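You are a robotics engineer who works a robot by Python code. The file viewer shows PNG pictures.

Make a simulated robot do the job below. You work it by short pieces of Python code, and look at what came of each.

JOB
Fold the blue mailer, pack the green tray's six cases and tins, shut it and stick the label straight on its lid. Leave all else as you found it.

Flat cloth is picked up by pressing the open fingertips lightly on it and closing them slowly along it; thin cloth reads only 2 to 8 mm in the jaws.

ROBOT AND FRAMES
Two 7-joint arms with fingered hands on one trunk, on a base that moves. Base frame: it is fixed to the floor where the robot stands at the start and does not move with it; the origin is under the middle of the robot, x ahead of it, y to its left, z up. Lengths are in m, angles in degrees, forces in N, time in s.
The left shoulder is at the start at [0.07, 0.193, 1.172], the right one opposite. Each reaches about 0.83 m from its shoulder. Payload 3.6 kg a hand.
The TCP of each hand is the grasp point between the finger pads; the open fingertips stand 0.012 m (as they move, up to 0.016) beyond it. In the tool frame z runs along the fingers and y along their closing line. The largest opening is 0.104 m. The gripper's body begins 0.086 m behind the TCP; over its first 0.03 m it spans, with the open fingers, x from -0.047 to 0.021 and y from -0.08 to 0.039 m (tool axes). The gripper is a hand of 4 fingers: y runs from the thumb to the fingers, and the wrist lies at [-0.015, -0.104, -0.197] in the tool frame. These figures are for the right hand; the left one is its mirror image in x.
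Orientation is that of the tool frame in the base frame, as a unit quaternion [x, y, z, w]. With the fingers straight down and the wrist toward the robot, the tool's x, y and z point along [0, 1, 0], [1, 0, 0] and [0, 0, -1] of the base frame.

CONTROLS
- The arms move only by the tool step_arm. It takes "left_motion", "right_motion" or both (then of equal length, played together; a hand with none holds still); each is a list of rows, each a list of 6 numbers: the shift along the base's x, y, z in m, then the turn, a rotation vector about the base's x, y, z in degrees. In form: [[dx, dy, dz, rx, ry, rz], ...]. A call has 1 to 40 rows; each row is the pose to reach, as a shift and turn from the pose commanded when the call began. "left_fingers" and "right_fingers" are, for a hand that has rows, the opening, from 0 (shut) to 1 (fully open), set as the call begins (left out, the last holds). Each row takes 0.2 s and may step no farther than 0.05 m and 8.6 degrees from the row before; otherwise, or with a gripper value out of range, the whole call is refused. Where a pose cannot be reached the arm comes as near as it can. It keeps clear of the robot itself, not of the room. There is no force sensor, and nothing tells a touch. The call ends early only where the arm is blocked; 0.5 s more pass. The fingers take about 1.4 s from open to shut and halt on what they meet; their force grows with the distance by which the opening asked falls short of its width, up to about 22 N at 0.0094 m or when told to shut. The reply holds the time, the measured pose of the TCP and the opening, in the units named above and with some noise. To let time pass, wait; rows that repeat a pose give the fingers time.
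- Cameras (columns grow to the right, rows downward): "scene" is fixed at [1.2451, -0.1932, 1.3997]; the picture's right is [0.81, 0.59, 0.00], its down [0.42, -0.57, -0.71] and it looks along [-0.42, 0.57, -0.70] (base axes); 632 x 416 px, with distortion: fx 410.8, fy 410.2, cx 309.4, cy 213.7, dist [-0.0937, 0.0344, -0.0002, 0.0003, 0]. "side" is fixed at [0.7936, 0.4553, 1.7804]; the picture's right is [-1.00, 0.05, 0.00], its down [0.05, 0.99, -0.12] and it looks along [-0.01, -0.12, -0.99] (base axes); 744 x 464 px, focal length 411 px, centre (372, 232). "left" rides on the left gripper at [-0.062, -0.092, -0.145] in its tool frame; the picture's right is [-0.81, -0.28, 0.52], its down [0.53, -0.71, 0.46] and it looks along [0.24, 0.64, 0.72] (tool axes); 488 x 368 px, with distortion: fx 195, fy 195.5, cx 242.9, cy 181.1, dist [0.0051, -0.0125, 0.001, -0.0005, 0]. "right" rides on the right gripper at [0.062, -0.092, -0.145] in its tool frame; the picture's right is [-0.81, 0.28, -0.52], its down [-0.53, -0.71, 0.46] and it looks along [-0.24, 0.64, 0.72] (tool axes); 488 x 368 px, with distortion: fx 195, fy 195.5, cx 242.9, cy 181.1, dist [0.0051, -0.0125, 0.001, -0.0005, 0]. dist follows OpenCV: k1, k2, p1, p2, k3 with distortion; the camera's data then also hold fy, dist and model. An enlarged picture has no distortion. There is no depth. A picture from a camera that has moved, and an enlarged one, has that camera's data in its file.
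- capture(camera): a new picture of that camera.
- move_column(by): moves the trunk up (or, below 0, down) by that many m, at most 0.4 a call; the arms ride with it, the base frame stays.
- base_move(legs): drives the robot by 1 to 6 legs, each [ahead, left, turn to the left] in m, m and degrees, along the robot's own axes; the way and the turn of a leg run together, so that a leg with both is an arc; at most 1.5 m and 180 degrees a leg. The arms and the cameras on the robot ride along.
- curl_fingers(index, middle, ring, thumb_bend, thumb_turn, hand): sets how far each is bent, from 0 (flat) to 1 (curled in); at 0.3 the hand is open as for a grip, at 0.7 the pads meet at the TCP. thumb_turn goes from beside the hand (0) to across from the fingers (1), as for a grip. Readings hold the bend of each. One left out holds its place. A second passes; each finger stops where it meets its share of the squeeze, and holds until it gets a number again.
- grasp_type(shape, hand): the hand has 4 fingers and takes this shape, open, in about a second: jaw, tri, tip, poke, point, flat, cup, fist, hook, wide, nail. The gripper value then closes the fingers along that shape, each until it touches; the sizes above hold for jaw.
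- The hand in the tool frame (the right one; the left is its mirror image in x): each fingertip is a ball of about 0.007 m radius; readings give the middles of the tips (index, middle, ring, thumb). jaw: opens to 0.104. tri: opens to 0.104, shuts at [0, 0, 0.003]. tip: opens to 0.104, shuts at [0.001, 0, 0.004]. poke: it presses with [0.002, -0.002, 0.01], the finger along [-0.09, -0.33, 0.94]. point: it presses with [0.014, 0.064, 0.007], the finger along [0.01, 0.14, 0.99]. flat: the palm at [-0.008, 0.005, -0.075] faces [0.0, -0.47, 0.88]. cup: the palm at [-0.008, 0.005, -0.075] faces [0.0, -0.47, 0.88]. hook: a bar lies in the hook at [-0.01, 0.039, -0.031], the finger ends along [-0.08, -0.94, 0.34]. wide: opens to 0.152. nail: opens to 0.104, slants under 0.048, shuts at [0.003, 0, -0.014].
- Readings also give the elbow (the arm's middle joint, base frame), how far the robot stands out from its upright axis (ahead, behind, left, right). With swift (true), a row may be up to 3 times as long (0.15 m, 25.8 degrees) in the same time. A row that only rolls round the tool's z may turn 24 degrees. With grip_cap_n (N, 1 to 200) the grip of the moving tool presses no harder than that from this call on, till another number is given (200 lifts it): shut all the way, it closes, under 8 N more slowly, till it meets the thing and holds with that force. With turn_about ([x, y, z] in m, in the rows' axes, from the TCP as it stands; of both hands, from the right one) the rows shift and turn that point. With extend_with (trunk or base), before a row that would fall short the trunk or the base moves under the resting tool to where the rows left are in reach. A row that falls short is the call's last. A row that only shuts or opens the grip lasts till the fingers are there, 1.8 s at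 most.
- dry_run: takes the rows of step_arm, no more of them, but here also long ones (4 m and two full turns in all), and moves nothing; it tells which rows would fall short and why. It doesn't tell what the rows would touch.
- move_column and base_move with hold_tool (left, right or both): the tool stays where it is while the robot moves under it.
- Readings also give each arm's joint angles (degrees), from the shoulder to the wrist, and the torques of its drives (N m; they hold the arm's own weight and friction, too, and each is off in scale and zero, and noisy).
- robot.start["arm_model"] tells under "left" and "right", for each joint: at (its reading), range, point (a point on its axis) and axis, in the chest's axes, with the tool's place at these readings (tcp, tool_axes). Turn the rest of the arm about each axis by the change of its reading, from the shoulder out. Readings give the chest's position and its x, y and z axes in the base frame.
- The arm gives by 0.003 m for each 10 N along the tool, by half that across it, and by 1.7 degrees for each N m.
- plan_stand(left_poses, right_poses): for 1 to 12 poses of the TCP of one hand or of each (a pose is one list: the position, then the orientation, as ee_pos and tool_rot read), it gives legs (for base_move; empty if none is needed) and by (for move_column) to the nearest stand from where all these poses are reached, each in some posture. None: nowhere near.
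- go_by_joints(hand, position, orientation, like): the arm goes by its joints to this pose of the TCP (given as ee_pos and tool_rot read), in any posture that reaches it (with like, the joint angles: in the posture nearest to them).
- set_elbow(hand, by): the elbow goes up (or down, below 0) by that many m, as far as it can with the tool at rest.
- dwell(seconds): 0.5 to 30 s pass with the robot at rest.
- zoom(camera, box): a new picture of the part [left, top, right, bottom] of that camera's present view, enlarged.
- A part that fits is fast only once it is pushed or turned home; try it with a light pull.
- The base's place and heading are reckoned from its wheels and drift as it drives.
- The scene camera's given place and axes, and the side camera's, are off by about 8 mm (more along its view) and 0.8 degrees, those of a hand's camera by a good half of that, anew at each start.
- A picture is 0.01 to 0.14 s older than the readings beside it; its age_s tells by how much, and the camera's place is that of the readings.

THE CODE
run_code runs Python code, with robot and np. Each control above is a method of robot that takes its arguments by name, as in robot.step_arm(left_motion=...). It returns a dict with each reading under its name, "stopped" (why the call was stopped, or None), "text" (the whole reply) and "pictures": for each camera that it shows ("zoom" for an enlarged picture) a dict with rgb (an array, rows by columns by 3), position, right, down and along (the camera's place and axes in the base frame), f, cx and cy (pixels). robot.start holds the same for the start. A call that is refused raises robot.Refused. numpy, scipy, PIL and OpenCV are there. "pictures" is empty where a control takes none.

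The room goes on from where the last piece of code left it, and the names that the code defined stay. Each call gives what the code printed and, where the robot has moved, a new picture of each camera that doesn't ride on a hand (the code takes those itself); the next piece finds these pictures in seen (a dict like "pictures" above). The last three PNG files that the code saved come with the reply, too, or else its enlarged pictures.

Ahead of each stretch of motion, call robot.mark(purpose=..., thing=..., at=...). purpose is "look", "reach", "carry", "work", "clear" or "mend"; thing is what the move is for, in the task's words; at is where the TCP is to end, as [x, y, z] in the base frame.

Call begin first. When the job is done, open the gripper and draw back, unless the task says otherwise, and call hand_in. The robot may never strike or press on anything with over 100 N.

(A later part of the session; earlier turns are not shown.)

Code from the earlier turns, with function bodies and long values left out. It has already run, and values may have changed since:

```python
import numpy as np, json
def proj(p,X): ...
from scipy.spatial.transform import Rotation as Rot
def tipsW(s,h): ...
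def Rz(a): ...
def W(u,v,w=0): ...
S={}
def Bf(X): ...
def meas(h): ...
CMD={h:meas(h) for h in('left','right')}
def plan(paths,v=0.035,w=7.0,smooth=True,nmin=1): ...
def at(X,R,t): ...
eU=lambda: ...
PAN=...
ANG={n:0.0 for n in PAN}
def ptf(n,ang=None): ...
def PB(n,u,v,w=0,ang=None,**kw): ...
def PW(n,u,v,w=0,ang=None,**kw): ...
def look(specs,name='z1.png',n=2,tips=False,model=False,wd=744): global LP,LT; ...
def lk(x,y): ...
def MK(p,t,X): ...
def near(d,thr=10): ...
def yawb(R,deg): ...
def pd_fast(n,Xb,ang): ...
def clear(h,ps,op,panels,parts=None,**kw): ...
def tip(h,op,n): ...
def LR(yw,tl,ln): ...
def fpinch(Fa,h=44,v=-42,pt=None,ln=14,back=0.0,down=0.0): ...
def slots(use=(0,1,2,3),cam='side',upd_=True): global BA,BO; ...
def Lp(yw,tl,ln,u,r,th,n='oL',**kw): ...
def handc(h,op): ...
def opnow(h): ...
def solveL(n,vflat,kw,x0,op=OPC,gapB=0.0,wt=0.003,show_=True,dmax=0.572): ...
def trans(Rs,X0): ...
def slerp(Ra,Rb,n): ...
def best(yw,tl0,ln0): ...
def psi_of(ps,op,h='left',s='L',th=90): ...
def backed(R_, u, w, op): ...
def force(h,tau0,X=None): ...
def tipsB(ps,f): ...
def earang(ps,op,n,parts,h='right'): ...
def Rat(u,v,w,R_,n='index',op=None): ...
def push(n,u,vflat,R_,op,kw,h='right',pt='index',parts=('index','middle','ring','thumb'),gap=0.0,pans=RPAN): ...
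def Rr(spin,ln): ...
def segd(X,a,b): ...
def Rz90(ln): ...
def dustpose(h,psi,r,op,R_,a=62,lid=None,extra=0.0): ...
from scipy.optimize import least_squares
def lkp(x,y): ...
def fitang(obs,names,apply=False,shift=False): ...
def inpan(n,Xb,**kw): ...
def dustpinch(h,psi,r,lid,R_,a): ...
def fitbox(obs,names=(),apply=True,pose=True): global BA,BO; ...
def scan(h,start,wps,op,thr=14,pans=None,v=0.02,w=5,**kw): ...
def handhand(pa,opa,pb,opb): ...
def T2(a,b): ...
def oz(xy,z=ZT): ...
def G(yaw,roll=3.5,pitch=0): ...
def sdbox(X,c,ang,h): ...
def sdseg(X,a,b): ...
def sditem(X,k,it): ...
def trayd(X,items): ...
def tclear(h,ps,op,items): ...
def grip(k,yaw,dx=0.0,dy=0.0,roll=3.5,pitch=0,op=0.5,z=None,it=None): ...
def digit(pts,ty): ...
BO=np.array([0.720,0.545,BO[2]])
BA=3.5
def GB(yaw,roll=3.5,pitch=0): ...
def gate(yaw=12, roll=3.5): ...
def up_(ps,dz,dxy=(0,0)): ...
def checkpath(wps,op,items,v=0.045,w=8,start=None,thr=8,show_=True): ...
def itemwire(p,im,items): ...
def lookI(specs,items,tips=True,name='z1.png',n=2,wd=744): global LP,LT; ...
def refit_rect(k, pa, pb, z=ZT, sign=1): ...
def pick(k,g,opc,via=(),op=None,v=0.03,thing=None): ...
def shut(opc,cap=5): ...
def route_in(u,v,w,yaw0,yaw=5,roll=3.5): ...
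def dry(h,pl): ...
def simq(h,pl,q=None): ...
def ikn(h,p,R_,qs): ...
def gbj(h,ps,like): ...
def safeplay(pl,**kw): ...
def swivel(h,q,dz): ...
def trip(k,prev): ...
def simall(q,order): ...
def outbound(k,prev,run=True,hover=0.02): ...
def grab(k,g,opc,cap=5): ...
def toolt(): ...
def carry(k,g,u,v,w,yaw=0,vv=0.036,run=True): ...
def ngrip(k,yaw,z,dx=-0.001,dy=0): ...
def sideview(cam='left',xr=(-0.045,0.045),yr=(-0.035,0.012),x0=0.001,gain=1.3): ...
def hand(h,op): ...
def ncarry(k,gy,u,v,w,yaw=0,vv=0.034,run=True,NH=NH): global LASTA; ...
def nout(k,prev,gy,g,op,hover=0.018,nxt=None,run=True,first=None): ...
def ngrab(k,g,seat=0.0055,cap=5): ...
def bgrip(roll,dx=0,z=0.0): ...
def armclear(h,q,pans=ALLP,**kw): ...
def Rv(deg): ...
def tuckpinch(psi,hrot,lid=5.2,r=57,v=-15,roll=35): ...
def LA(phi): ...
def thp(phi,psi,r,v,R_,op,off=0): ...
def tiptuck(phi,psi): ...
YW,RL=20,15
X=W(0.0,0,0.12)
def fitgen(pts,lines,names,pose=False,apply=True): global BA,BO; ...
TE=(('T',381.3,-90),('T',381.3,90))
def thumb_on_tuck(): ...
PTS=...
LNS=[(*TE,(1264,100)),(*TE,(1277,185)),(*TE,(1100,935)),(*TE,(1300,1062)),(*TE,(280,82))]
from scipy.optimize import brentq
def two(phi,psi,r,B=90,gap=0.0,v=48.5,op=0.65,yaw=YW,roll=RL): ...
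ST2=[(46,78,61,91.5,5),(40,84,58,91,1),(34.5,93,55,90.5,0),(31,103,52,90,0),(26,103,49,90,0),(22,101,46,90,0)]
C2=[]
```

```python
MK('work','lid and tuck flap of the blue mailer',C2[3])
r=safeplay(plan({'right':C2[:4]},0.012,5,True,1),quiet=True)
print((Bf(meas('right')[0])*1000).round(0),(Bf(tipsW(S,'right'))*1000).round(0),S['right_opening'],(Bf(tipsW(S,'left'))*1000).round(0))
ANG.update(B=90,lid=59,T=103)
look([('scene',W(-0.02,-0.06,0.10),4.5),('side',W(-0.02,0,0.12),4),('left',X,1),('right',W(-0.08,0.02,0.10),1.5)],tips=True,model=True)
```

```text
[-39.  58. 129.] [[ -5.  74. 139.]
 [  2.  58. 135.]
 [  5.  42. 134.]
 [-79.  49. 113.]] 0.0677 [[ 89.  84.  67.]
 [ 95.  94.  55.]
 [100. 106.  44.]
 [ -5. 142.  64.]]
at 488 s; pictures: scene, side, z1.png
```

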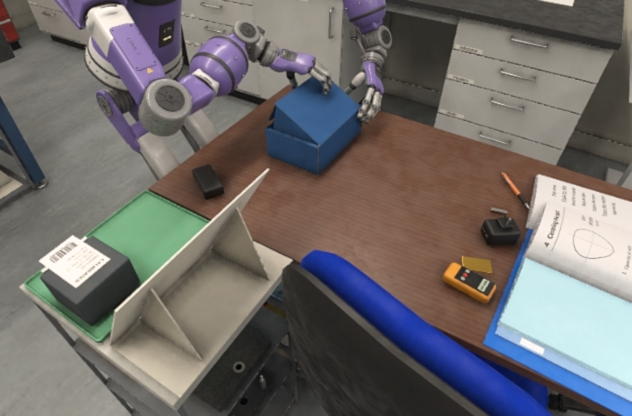

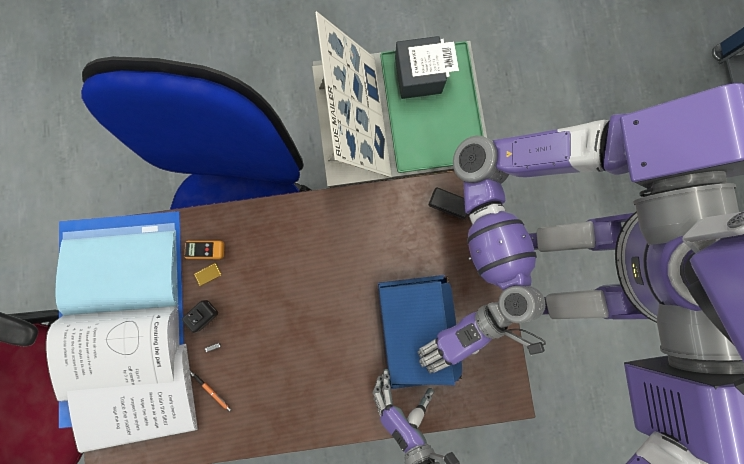

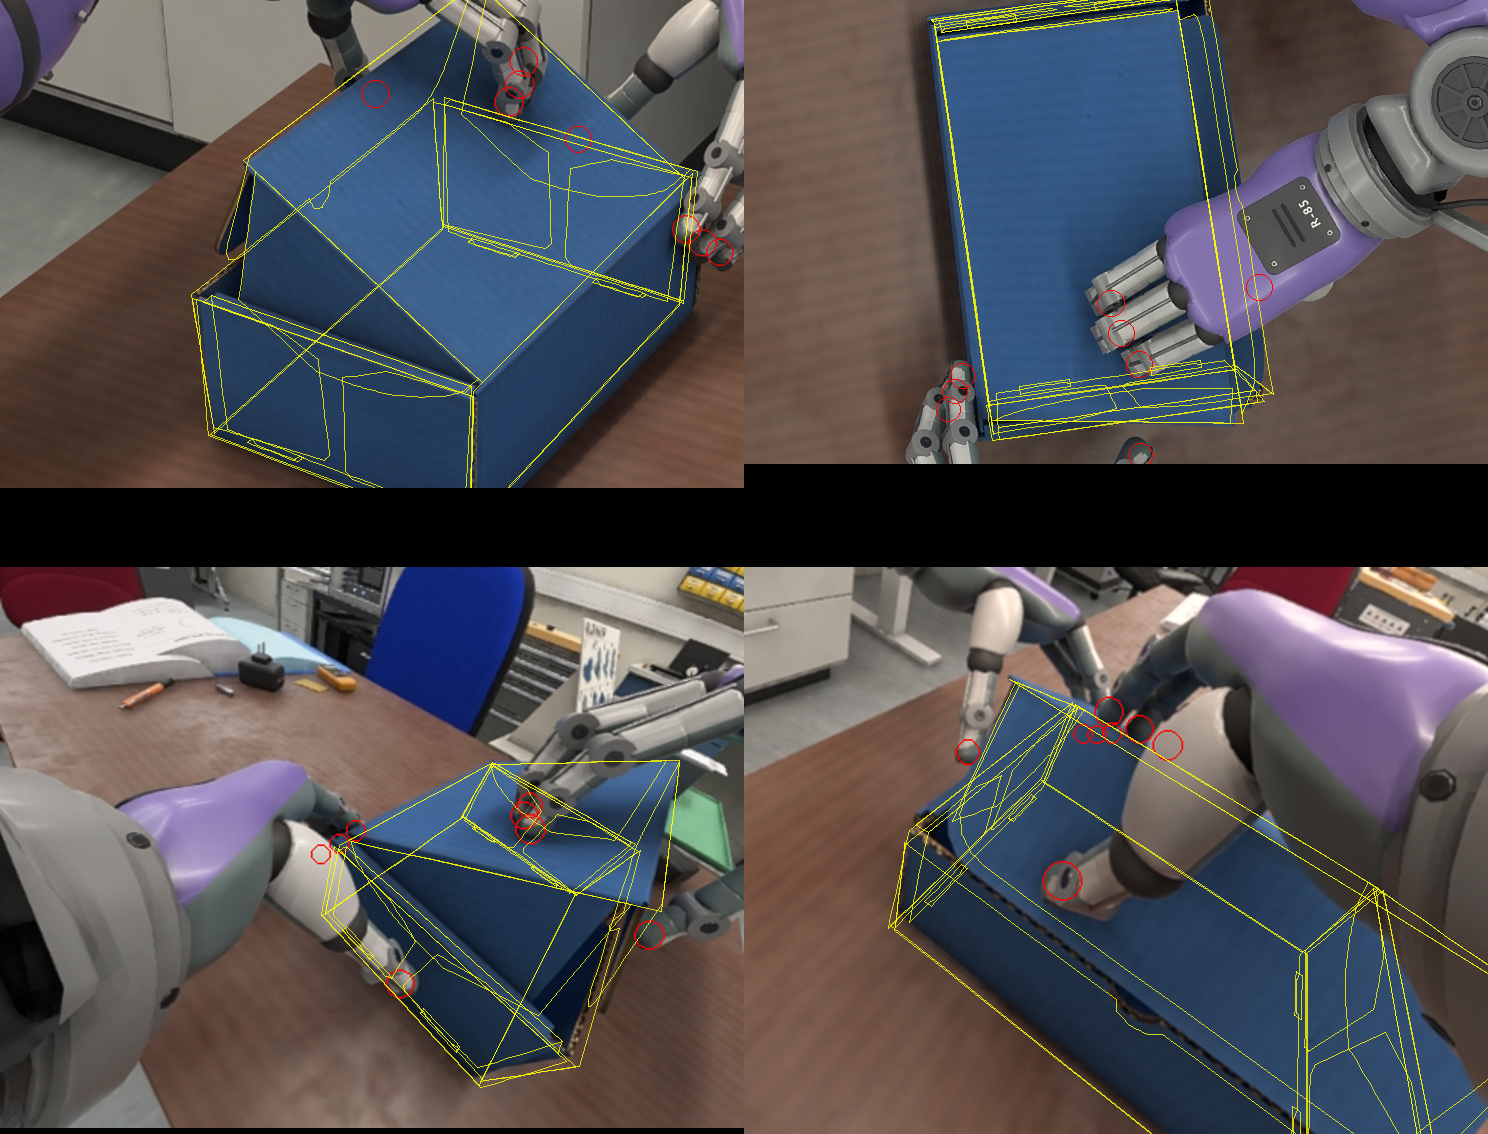

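```python
look([('scene',W(-0.0,-0.06,0.07),4.2),('side',W(-0.02,0,0.10),3.6),('left',W(-0.05,0.08,0.07),2),('right',W(-0.08,0.02,0.07),1.3)],tips=False,model=False)
```

```text
at 488 s; pictures: z1.png
```

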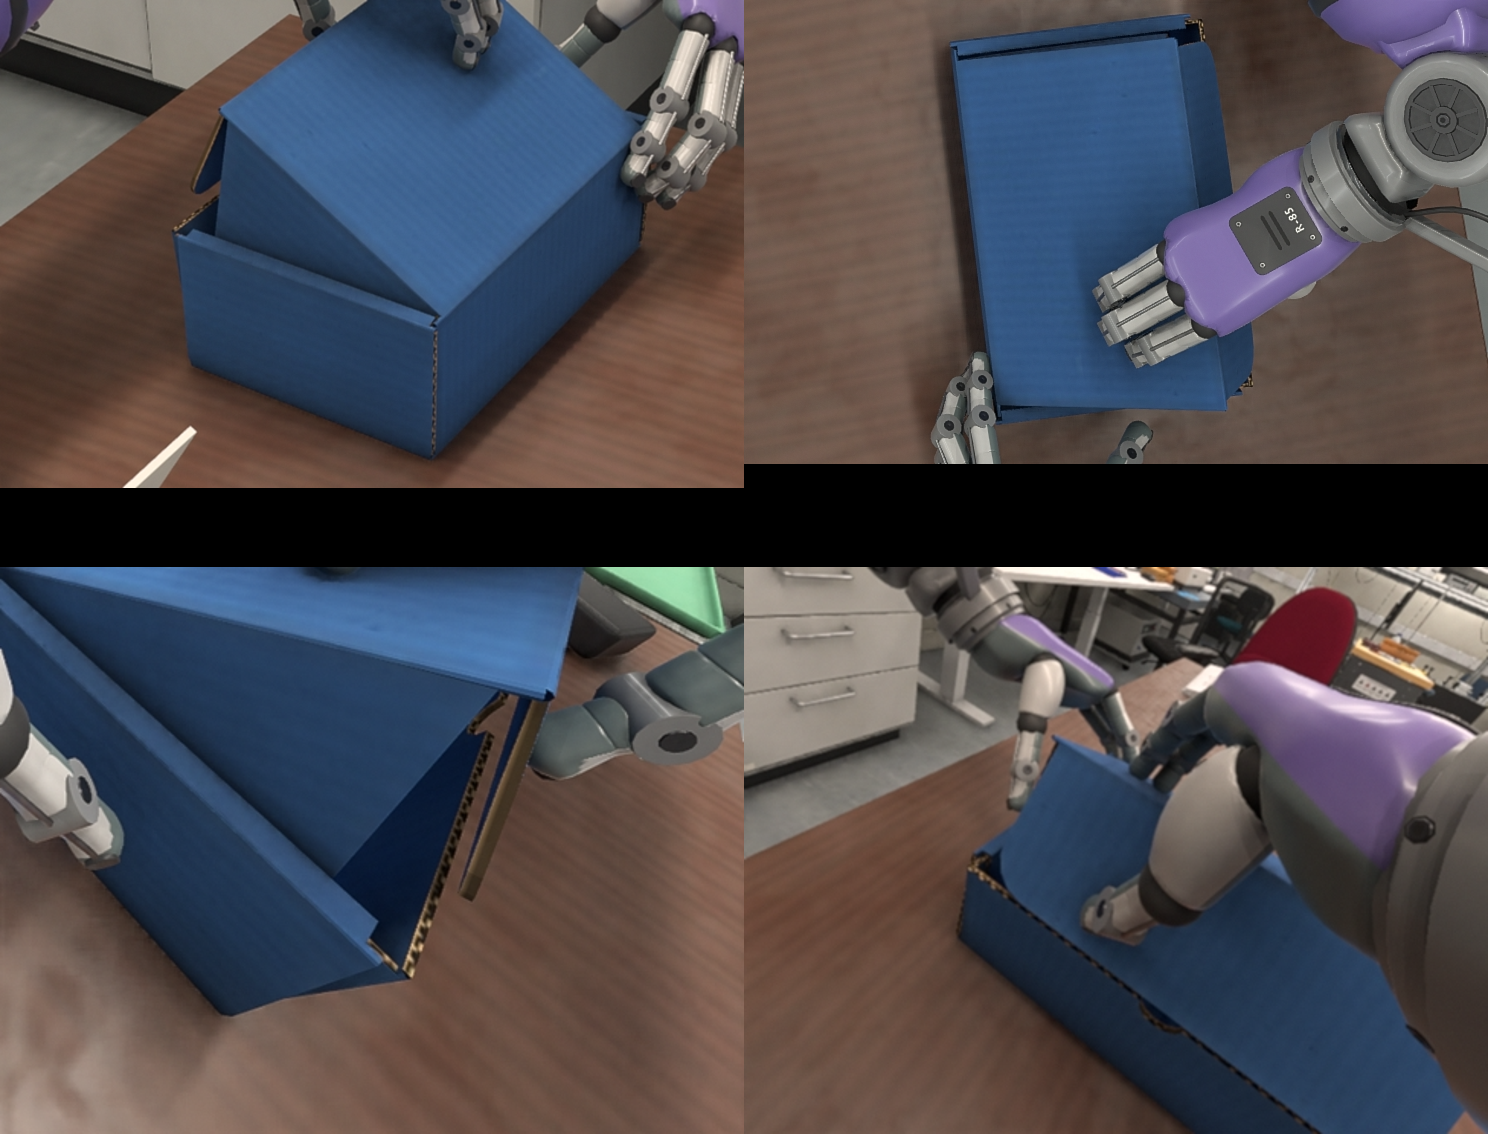

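```python
print(PAN['F'][3], PAN['B'][3], PAN['T'][3], PAN['oR'][3])
hw=float(np.abs(np.array(PAN['F'][3])[:,1]).max())
PTS=[(('B',77,-hw),(433,458)),(('F',-157.5,-hw),(176,231)),(('B',157.5,-hw),(437,322)),(('lid',306.8,-106.8),(222,110)),
(('F',-157.5,-hw),(1203,20)),(('F',-157.5,hw),(1252,385)),(('B',157.5,-hw),(952,43)),(('B',157.5,hw),(998,421)),(('lid',306.8,-106.8),(1177,38)),(('lid',306.8,106.8),(1226,410)),
(('F',-157.5,hw),(409,977)),(('lid',306.8,106.8),(550,697)),(('F',-157.5,hw),(971,866)),(('F',-77,hw),(960,937)),(('lid',306.8,106.8),(1056,738))]
LNS=[(*TE,(1221,110)),(*TE,(1230,185)),(*TE,(1060,938)),(('T',340,102),('T',365,102),(500,815))]
fitgen(PTS,LNS,['B','lid','T','F'],pose=True,apply=False)
```

```text
[(-76.2, 114.8), (-157, 114.8), (-157, 10), (-150, 7), (-147, 0), (-150, -7), (-157, -10), (-157, -114.8), (-76.2, -114.8)] [(76.2, 114.8), (157.5, 114.8), (157.5, -114.8), (76.2, -114.8)] [(306.8, 102), (359, 102), (368, 100.5), (375, 96), (379.5, 89), (381.3, 80), (381.3, -80), (379.5, -89), (375, -96), (368, -100.5), (359, -102), (306.8, -102)] [(77.5, -118), (77.5, -199), (-77.5, -199), (-77.5, -118)]
{'B': 91.1, 'lid': 59.1, 'T': 93.3, 'F': 84.0, 'du': 5.6, 'dv': -0.3, 'dt': -1.2} res mm [0.8, -1.8, -1.5, -0.5, -1.2, 1.6, -0.9, -0.2, -1.3, -0.0, 0.2, 0.9, 1.9, 4.4, 1.1, -2.2, -1.2, 0.7, 0.1, 0.0, -2.1, 0.7, -2.3, 0.7, -0.0, 1.5, 2.3, 2.9, -0.1, 0.5, -0.3, -1.2, 1.8, 0.7]
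at 488 s; pictures: none, as the robot has not moved
```

```python
def fittilt(pts,lines,names):
    x0=[ANG[n] for n in names]+[0,0,0,0]
    def f(x):
        kw=dict(zip(names,x)); r=[]; du,dv,dt,tl=x[-4:]
        Rt=Rot.from_euler('y',tl,degrees=True).as_matrix(); o=np.array([0.077,0,0])
        def XW(pt): return W(*(Rz(dt)@(Rt@(PB(pt[0],pt[1],pt[2],-1.1,**kw)-o)+o)+np.array([du,dv,0])/1000))
        for pt,xy in pts:
            p,uv=lkp(*xy); X=XW(pt); r+=list((proj(p,X[None])[0]-uv)*((X-p['position'])@p['along'])/p['f']*1000)
        return np.array(r)
    s=least_squares(f,x0); print({k:round(float(v),1) for k,v in zip(list(names)+['du','dv','dt','tilt'],s.x)},s.fun.round(1).tolist())
PTS2=[p_ for p_ in PTS if p_[1] not in((952,43),(998,421))]
fittilt(PTS2,[],['B','lid','F'])
fitgen(PTS2,LNS,['B','lid','T','F'],pose=True,apply=True)
print('phi',180-ANG['B']-ANG['lid'],thumb_on_tuck(),'hinge',(PB('lid',157.5,0,-1.1)*1000).round(1),'crease',(PB('T',306.8,0,-1.1)*1000).round(1),'tip',(PB('T',381.3,0,-1.1)*1000).round(1),'wall',(PB('F',-157,0,-1.1)*1000).round(1))
print((Bf(tipsW(S,'right'))*1000).round(0),(Bf(tipsW(S,'left'))*1000).round(0),(Bf(CMD['right'][0])*1000).round(),(Bf(meas('right')[0])*1000).round())
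print(near(clear('right',meas('right'),0.65,['lid','T','F']),12),near(clear('left',meas('left'),0.9,['B','oL','lid']),12))
```

```text
{'B': 92.0, 'lid': 58.5, 'F': 83.7, 'du': 5.4, 'dv': -0.1, 'dt': -1.1, 'tilt': 0.7} [1.0, -2.0, -1.3, -1.8, -1.3, 1.3, -0.8, -1.0, -1.5, -0.0, 0.6, 1.3, -1.2, 0.7, 0.6, 0.2, -0.8, 0.3, -1.2, 0.5, 0.2, 0.4, 2.1, 2.3, -0.2, -0.0]
{'B': 91.5, 'lid': 58.5, 'T': 93.8, 'F': 84.1, 'du': 5.6, 'dv': 0.0, 'dt': -1.1} res mm [1.1, -2.0, -1.3, -0.5, -1.3, 1.3, -1.0, -0.6, -1.5, 0.2, 0.3, 1.1, -0.9, 0.8, 0.7, 0.2, -2.1, 1.0, -1.6, 1.0, -0.2, 1.5, 2.0, 2.9, -0.5, 0.4, -0.1, -1.1, 1.8, 0.2]
phi 29.96965432584568 (np.float64(51.2), np.float64(47.8), np.float64(-9.7)) hinge [74.1  0.  80.2] crease [-55.2   0.  154.8] tip [-88.1   0.   87.9] wall [-84.5   0.   79.3]
[[-12.  74. 139.]
 [ -5.  58. 135.]
 [ -2.  42. 134.]
 [-86.  48. 113.]] [[ 82.  85.  67.]
 [ 87.  96.  55.]
 [ 92. 108.  44.]
 [-14. 141.  64.]] [-45.  56. 126.] [-46.  57. 129.]
{'index/lid': 1.5, 'middle/lid': 0.8, 'ring/lid': 2.9, 'thumb/T': -3.0} {'index/B': -2.0, 'middle/B': 3.3, 'ring/B': 9.9, 'middle/oL': 11.5, 'ring/oL': 10.0, 'index/lid': 4.8}
at 488 s; pictures: none, as the robot has not moved
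```

```python
a0,pit0,c0,_=two(30,93.8,51.2,91.5,0.8,v=47.8); print(pit0,(Bf(a0[0])*1000).round(1))
bias=CMD['right'][0]-a0[0]; print('bias',(Rz(-BA)@bias*1000).round(1))
C3=[]
for ph,psi,r_ in((30.3,99,50.5),(30.3,104.5,49.5)):
    ps,pit,c,kw=two(ph,psi,r_,91.5,0.8,v=47.8); C3.append((ps[0]+bias,ps[1])); print(pit,(Bf(C3[-1][0])*1000).round(1),(PB('T',381.3,0,-1.1,**kw)*1000).round(1))
r=safeplay({'right':C3},quiet=True)
print((Bf(meas('right')[0])*1000).round(0),(Bf(tipsW(S,'right'))*1000).round(0),S['right_opening'],(Bf(tipsW(S,'left'))*1000).round(0))
look([('scene',W(-0.0,-0.06,0.07),4.2),('side',W(-0.02,0,0.10),3.6),('left',W(-0.05,0.08,0.07),2),('right',W(-0.08,0.02,0.07),1.3)],tips=False,model=False)
```

```text
20.901069942133162 [-48.1  56.4 129.3]
bias [ 3.   0.1 -2.9]
20.07414027790695 [-40.5  56.7 124.8] [-81.9   0.   86.1]
18.8254754954301 [-35.6  57.  122.7] [-75.1   0.   83.8]
[-37.  56. 122.] [[ -2.  73. 132.]
 [  6.  58. 129.]
 [  7.  41. 127.]
 [-78.  46. 106.]] 0.0705 [[ 81.  85.  67.]
 [ 88.  96.  55.]
 [ 93. 108.  45.]
 [-13. 141.  64.]]
at 489 s; pictures: scene, side, z1.png
```

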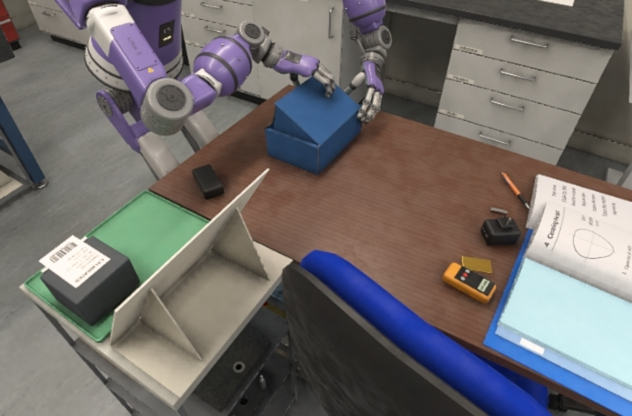

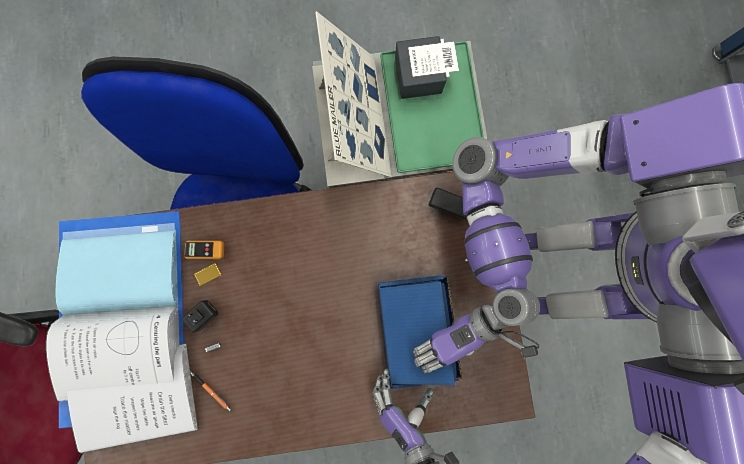

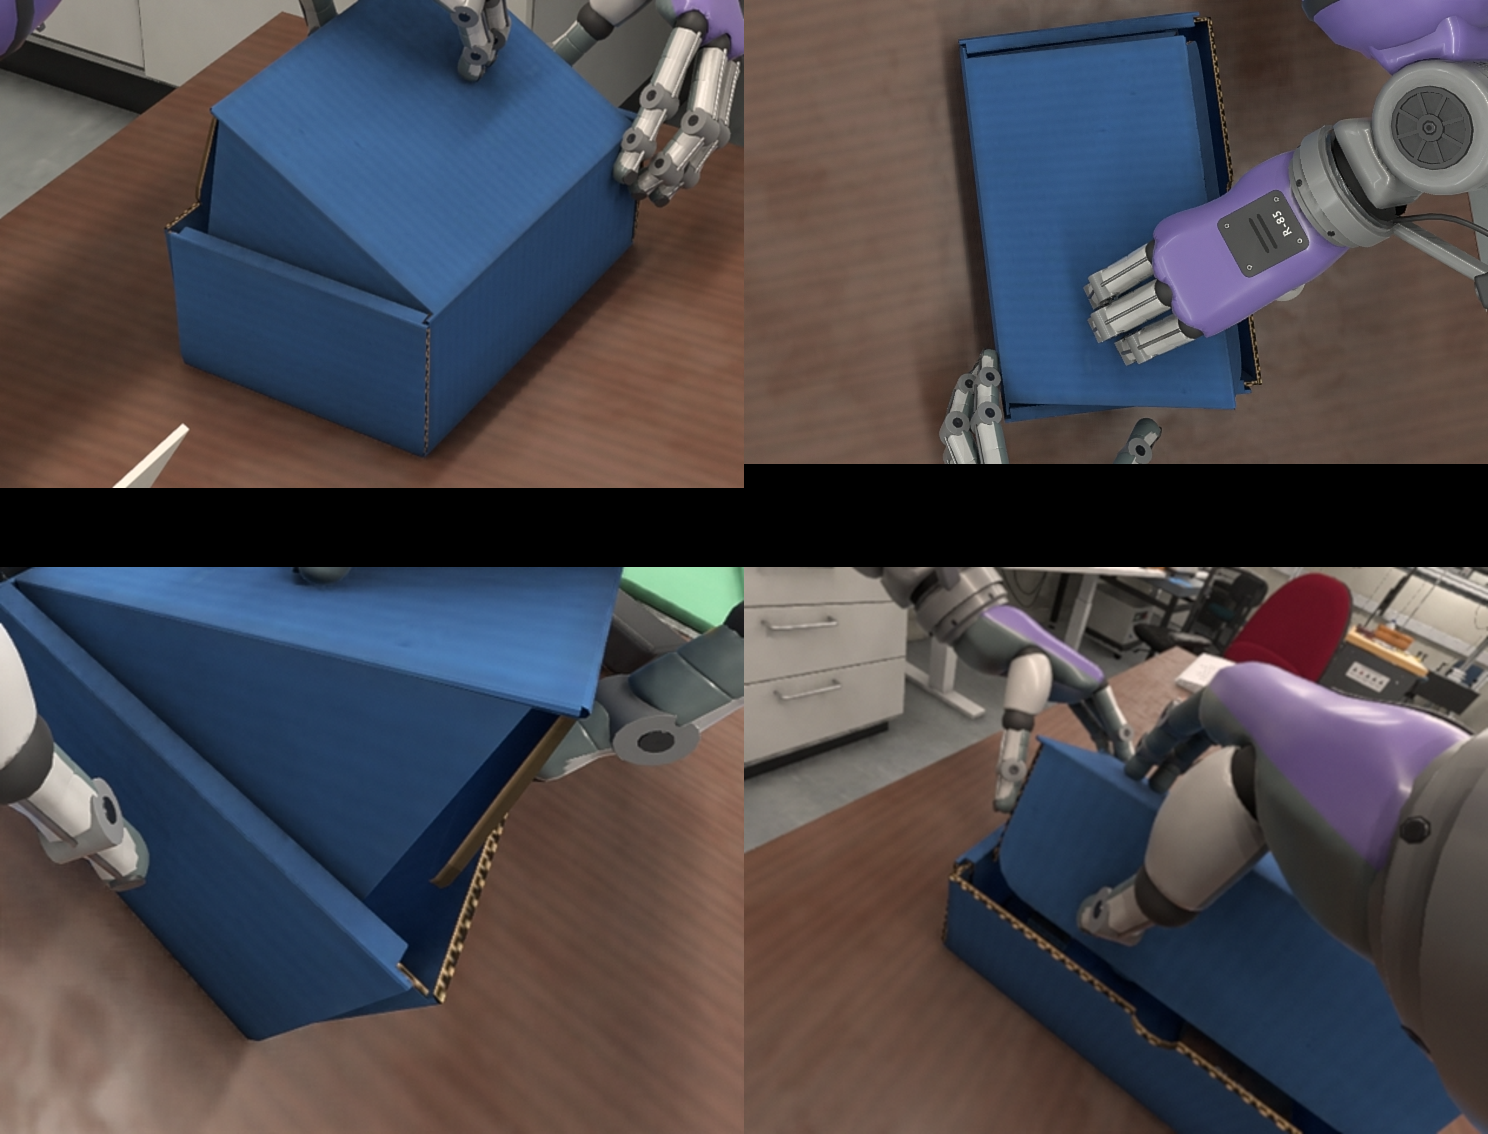

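```python
PTS=[(('B',77,-hw),(426,456)),(('F',-157,-hw),(167,229)),(('B',157.5,-hw),(430,320)),(('lid',306.8,-106.8),(214,108)),
(('F',-157,-hw),(1211,19)),(('F',-157,hw),(1262,383)),(('lid',306.8,-106.8),(1185,35)),(('lid',306.8,106.8),(1234,408)),
(('F',-157,hw),(441,1001)),(('lid',306.8,106.8),(587,716)),(('F',-157,hw),(953,874)),(('lid',306.8,106.8),(1042,738))]
LNS=[(*TE,(1206,100)),(*TE,(1217,175)),(*TE,(1060,932)),(('T',330,102),('T',365,102),(500,812))]
fitgen(PTS,LNS,['B','lid','T','F'],pose=True,apply=True)
def rep():
    print('phi %.1f'%(180-ANG['B']-ANG['lid']),thumb_on_tuck(),'hinge',(PB('lid',157.5,0,-1.1)*1000).round(1),'crease',(PB('T',306.8,0,-1.1)*1000).round(1),'tip',(PB('T',381.3,0,-1.1)*1000).round(1),'wall',(PB('F',-157,0,-1.1)*1000).round(1))
    print((Bf(tipsW(S,'right'))*1000).round(0).tolist(),(Bf(CMD['right'][0])*1000).round(),(Bf(meas('right')[0])*1000).round())
rep()
print(near(clear('right',meas('right'),0.68,['lid','T','F']),12))
```

```text
{'B': 90.9, 'lid': 59.2, 'T': 104.3, 'F': 84.4, 'du': -0.7, 'dv': -0.2, 'dt': 0.1} res mm [0.5, -2.4, -0.6, -0.2, -1.2, 1.2, -0.5, -0.7, -1.1, -1.0, -0.1, 0.4, -0.9, 1.1, 1.1, -0.1, -2.1, 1.4, -1.8, 0.9, 0.8, 2.8, 0.5, 0.6, -0.6, -0.4, 1.8, -0.6]
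phi 30.0 (np.float64(53.3), np.float64(46.8), np.float64(-9.6)) hinge [75.   0.  80.2] crease [-54.3   0.  154.8] tip [-74.5   0.   83.1] wall [-84.1   0.   79.3]
[[-1.0, 73.0, 132.0], [7.0, 58.0, 129.0], [8.0, 41.0, 127.0], [-77.0, 47.0, 106.0]] [-35.  57. 123.] [-36.  56. 122.]
{'index/lid': 1.5, 'middle/lid': 0.5, 'ring/lid': 2.4, 'thumb/T': -2.6}
at 489 s; pictures: none, as the robot has not moved
```

```python
op2=0.67
def fingerpress(phi,a,pit,B=91,v=57,yaw=YW,roll=RL,op=op2):
    kw=dict(B=B,lid=180-phi-B)
    R_=GB(yaw,roll,pit)
    ps=at(PW('lid',157.5+a,v,-9.35,**kw),R_,tip('right',op,'middle'))
    Rl,t_=ptf('lid',{**ANG,**kw})
    c=np.array([Rl.T@(Bf(ps[0]+ps[1]@tip('right',op,n))-t_)*1000 for n in('index','middle','ring')])
    h=(-c[:,2]-9.35); nrm=Rz(BA)@Rl@np.array([0,0,-1.])
    return (ps[0]-nrm*h.min()/1000,R_),(h-h.min()).round(1),kw
def psi_on_wall(kw):
    def g(T_):
        X_=PB('T',381.3,0,-2.35,T=T_,**kw); Rf,tf=ptf('F'); return (Rf.T@(X_-tf))[2]-0.00015
    return brentq(g,70,115)
C4=[]
for ph,psi,r_ in((27,103.5,51.5),(24.5,102,50)):
    ps,pit,c,kw=two(ph,psi,r_,91,0.5,v=47,op=op2); C4.append(ps); print('pit %.1f'%pit,(Bf(ps[0])*1000).round(1),(c[:,0]-157.5).round(),near(clear('right',ps,op2,['lid','T','F'],**kw),12))
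for ph,a,pit,rl in((20,84,16,14),(14,86,9,12),(8,88,3,9),(3,90,-2,6),(-1.5,91,-5,4)):
    ps,h,kw=fingerpress(ph,a,pit,roll=rl); C4.append(ps); T_=psi_on_wall(kw)
    print(ph,'T %.1f'%T_,(Bf(ps[0])*1000).round(1),h,(Bf(ps[0]+ps[1]@tip('right',op2,'thumb'))*1000).round(),near(clear('right',ps,op2,['lid','T','F','sL'],T=T_,**kw),12),'hh %.0f'%(1000*handhand(CMD['left'],0.9,ps,op2)))
print(dry('right',C4))
```

```text
pit 22.4 [-40.6  55.4 118. ] [93. 86. 82.] {'index/lid': 1.7, 'middle/lid': 0.3, 'ring/lid': 1.7, 'thumb/T': -1.0}
pit 23.6 [-42.5  55.1 114. ] [93. 86. 82.] {'index/lid': 2.0, 'middle/lid': 0.4, 'ring/lid': 1.5, 'thumb/T': -1.0, 'thumb/F': 7.6}
20 T 99.1 [-44.4  54.7 111.7] [1.9 0.  1.4] [-83.  44.  98.] {'index/lid': 1.8, 'middle/lid': -0.1, 'ring/lid': 1.2, 'thumb/lid': 10.7, 'thumb/T': 2.0, 'thumb/F': 9.6} hh 77
14 T 97.9 [-49.9  53.3 108.6] [2.1 0.  1.7] [-89.  41.  99.] {'index/lid': 1.9, 'middle/lid': -0.1, 'ring/lid': 1.5, 'thumb/lid': 11.9, 'thumb/T': 8.6, 'thumb/F': 11.8} hh 72
8 T 95.4 [-54.3  52.6 103.9] [1.8 0.  2.1] [-94.  39.  99.] {'index/lid': 1.7, 'middle/lid': -0.2, 'ring/lid': 2.0} hh 67
3 T 92.4 [-57.4  52.5  99.5] [1.5 0.  2.6] [-97.  38.  98.] {'index/lid': 1.3, 'middle/lid': -0.1, 'ring/lid': 2.4} hh 64
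-1.5 T 88.9 [-58.8  52.7  94.2] [1.3 0.  2.7] [-99.  38.  95.] {'index/lid': 1.2, 'middle/lid': -0.2, 'ring/lid': 2.5} hh 61
every row is in reach
at 489 s; pictures: scene, side
```

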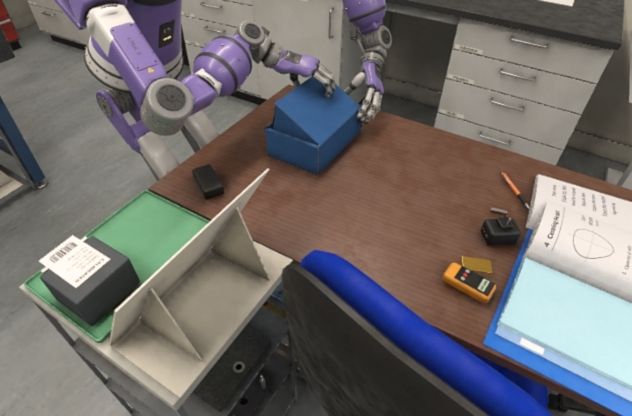

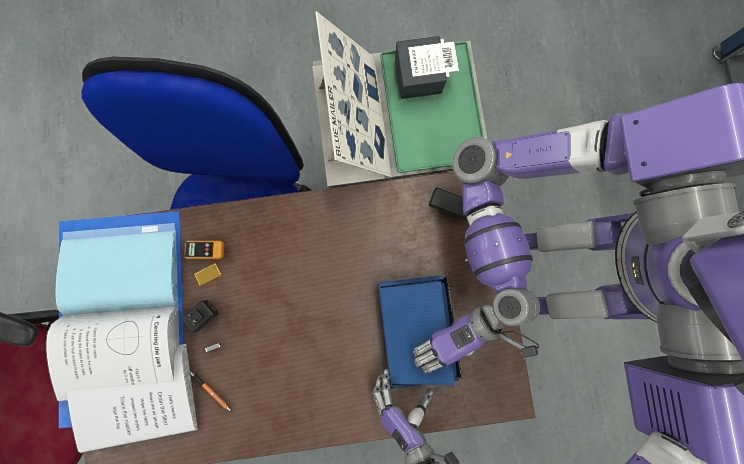

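```python
bs=[(2,-2),(1.5,-2.5),(0.5,-2.5),(0,-2.5),(0,-2.5),(0,-2.5),(0,-2.5)]
C5=[(p_[0]+eU()*b[0]/1000+np.array([0,0,b[1]/1000]),p_[1]) for p_,b in zip(C4,bs)]
MK('work','lid of the blue mailer',C5[-1])
r=safeplay(plan({'right':C5[:5]},0.007,4,True,1),quiet=True)
print((Bf(meas('right')[0])*1000).round(0),(Bf(tipsW(S,'right'))*1000).round(0).tolist(),S['right_opening'],S['right_joint angles'])
look([('scene',W(-0.0,-0.06,0.07),4.2),('side',W(-0.02,0,0.10),3.6),('left',W(-0.05,0.08,0.07),2),('right',W(-0.08,0.0,0.07),1.3)],tips=False,model=False)
```

```text
[-54.  52. 102.] [[-18.0, 72.0, 101.0], [-10.0, 56.0, 99.0], [-5.0, 41.0, 101.0], [-94.0, 39.0, 96.0]] 0.0659 [79.8, 10.9, -82.9, 113.8, 17.8, -84.9, 76.0]
at 491 s; pictures: scene, side, z1.png
```

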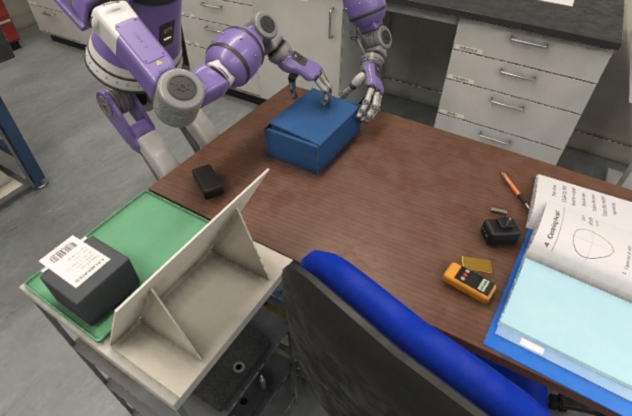

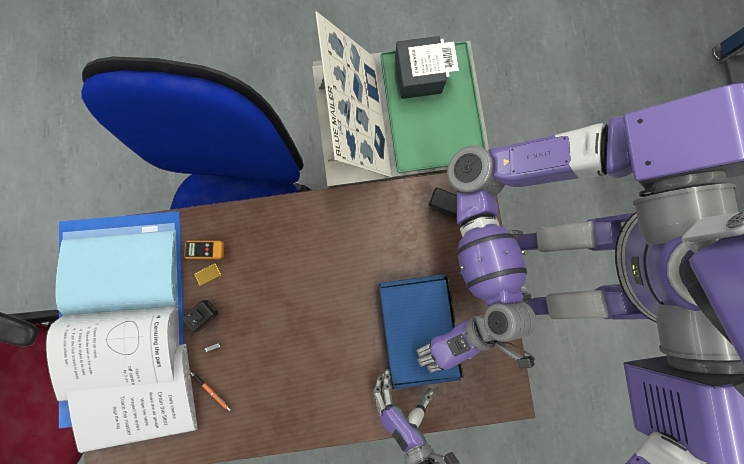

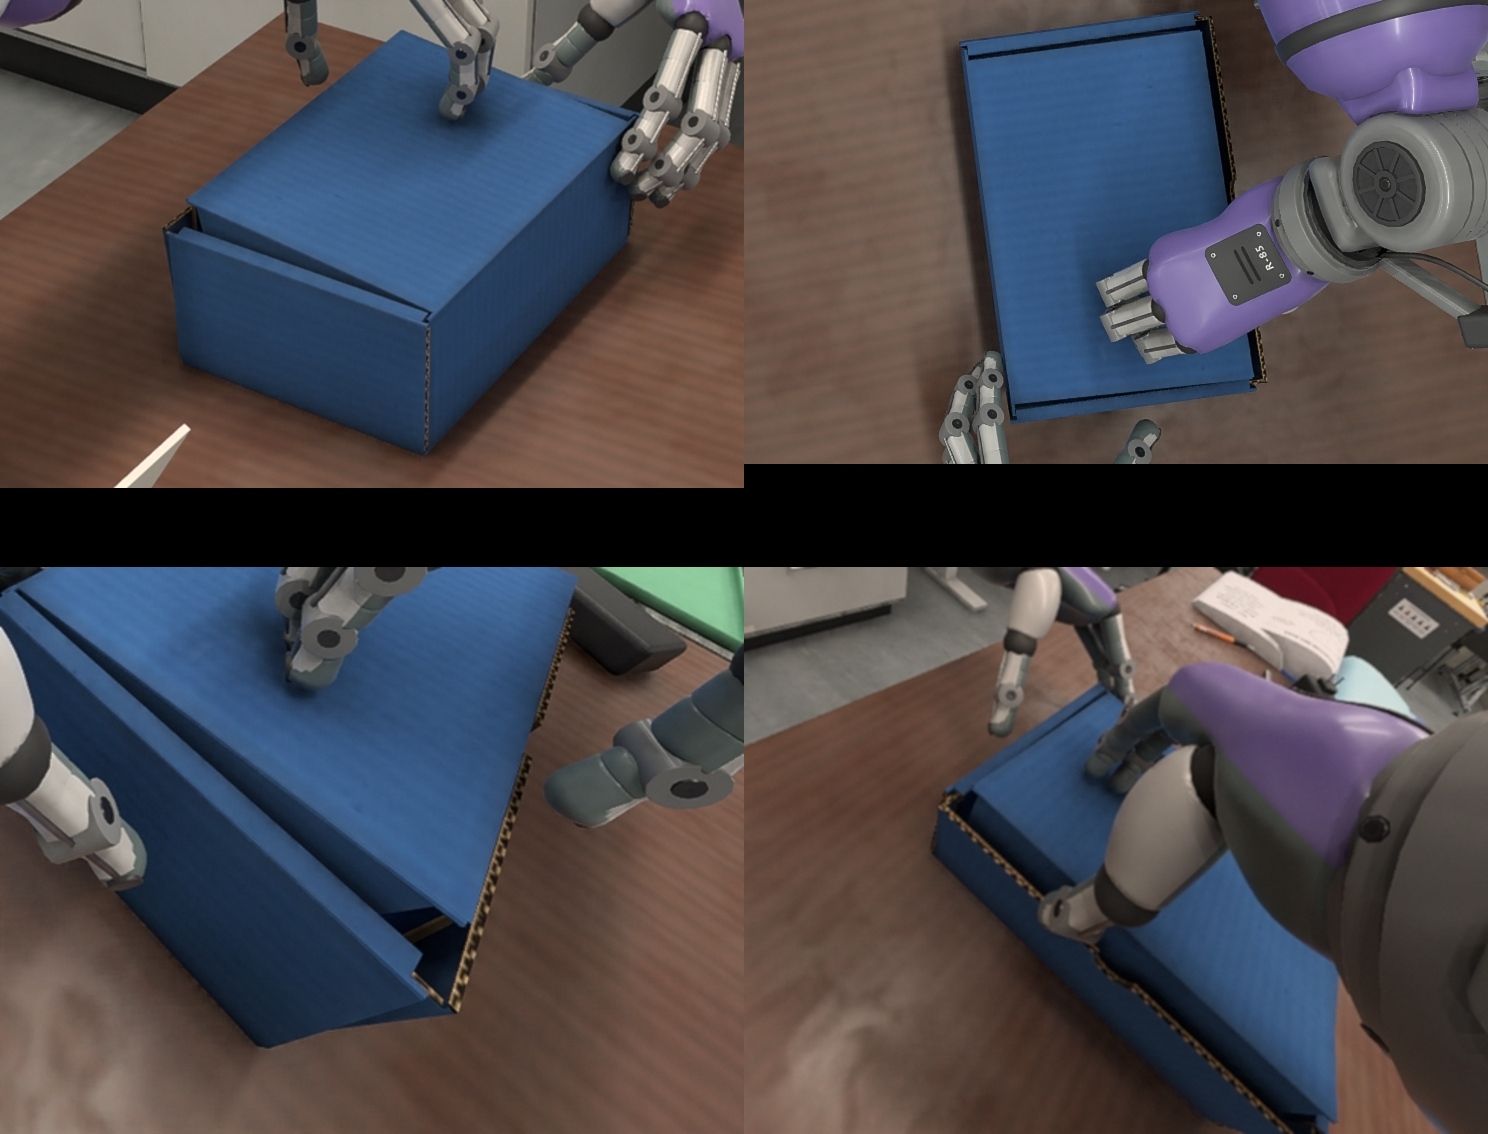

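```python
tau1=list(S['right_joint torques'])
r=safeplay(plan({'right':C5[5:]},0.004,3,True,1),quiet=True)
print((Bf(meas('right')[0])*1000).round(1),(Bf(CMD['right'][0])*1000).round(1),(Bf(tipsW(S,'right'))*1000).round(0).tolist(),S['right_opening'],force('right',tau1))
look([('scene',W(-0.0,-0.06,0.07),4.2),('side',W(-0.02,0,0.10),3.6),('left',W(-0.05,0.08,0.07),2),('right',W(-0.08,0.0,0.07),1.3)],tips=False,model=False)
```

```text
[-57.3  53.1  98.1] [-58.8  52.7  91.7] [[-22.0, 73.0, 92.0], [-16.0, 57.0, 92.0], [-8.0, 42.0, 94.0], [-97.0, 39.0, 97.0]] 0.0652 [-1.1 -0.2 -9.4]
at 493 s; pictures: scene, side, z1.png
```

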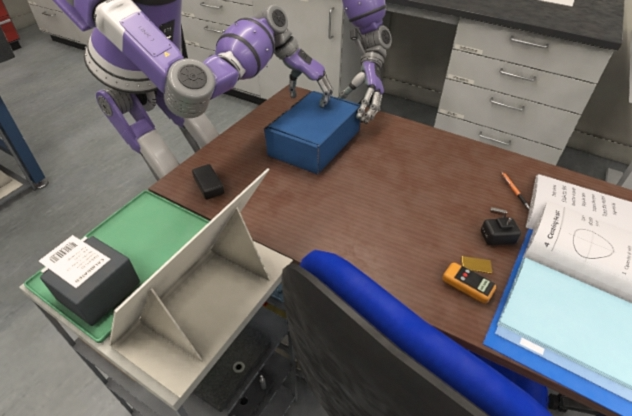

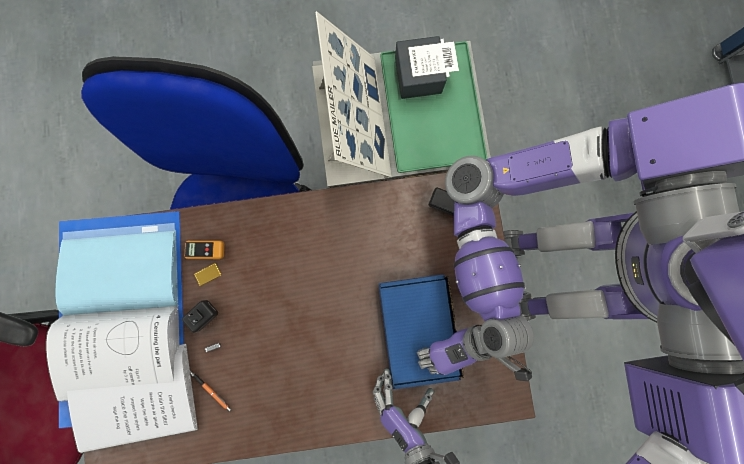

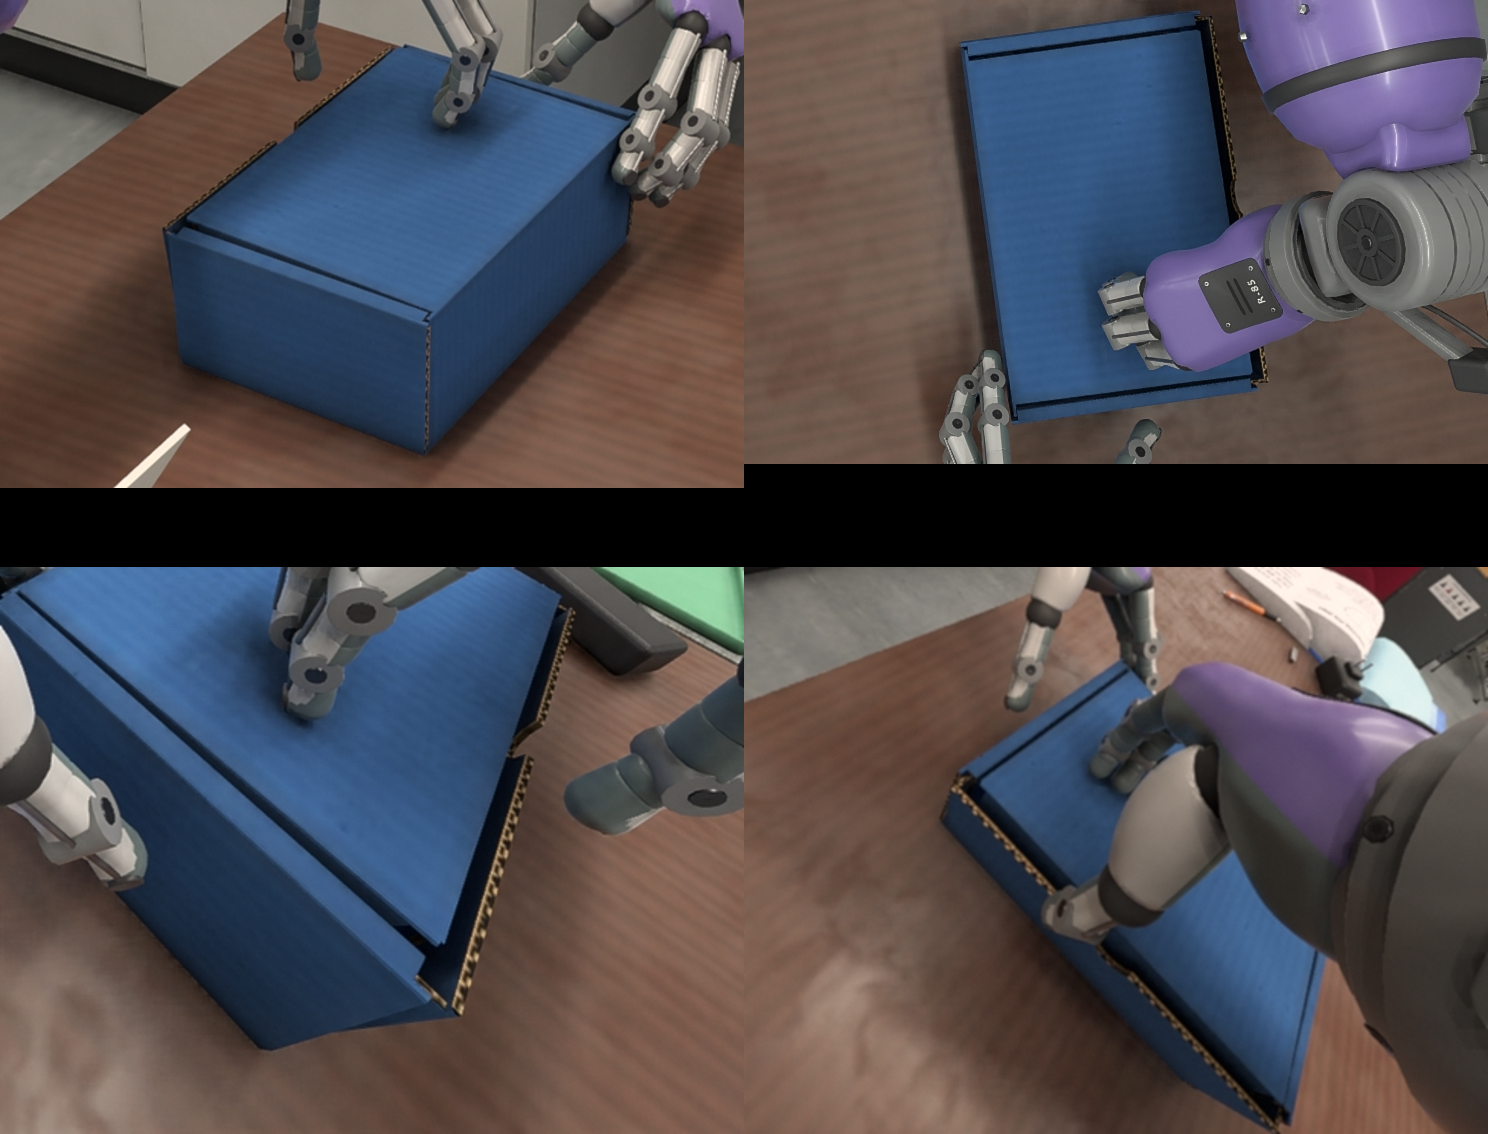

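```python
PTS=[(('B',77,-hw),(426,456)),(('F',-157,-hw),(164,231)),(('B',157.5,-hw),(430,320)),(('lid',306.8,-106.8),(188,221)),
(('F',-157,-hw),(1212,18)),(('F',-157,hw),(1267,381)),(('lid',306.8,-106.8),(1198,31)),
(('F',-157,hw),(459,1015)),(('lid',306.8,106.8),(443,945)),(('lid',306.8,-106.8),(561,598)),(('F',-157,-hw),(572,610)),(('F',-157,hw),(957,778)),(('lid',306.8,106.8),(975,786))]
ANG['lid']=88; ANG['T']=90
fitgen(PTS,[],['B','lid','F'],pose=True,apply=True); rep()
print(PAN['dR'][3])
look([('scene',W(-0.07,-0.10,0.08),10),('left',W(-0.07,0.10,0.08),4),('side',W(-0.07,-0.08,0.08),8),('right',W(-0.07,-0.1,0.08),3)],tips=False,model=False)
```

```text
{'B': 91.8, 'lid': 86.4, 'F': 84.3, 'du': -2.8, 'dv': 0.1, 'dt': 0.8} res mm [0.8, -3.4, 0.1, -1.0, -2.1, -0.2, -1.1, -1.9, -1.2, -1.0, 0.5, 0.5, 1.4, -0.2, -2.4, 0.6, -1.2, 1.7, -1.8, 0.2, -1.6, 0.3, -0.8, 4.6, 3.6, -0.6]
phi 1.8 (np.float64(-11.9), np.float64(39.8), np.float64(-19.7)) hinge [73.6  0.  80.2] crease [-75.6   0.   84.9] tip [-78.    0.   10.4] wall [-84.3   0.   79.3]
[[-18.0, 73.0, 92.0], [-12.0, 57.0, 92.0], [-5.0, 42.0, 94.0], [-94.0, 40.0, 97.0]] [-55.  53.  92.] [-54.  54.  98.]
[(160, -106.8), (162, -120), (167, -130), (176, -142), (188, -155), (204, -167), (223, -178.5), (274.5, -178.5), (299.5, -106.8)]
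at 493 s; pictures: z1.png
```

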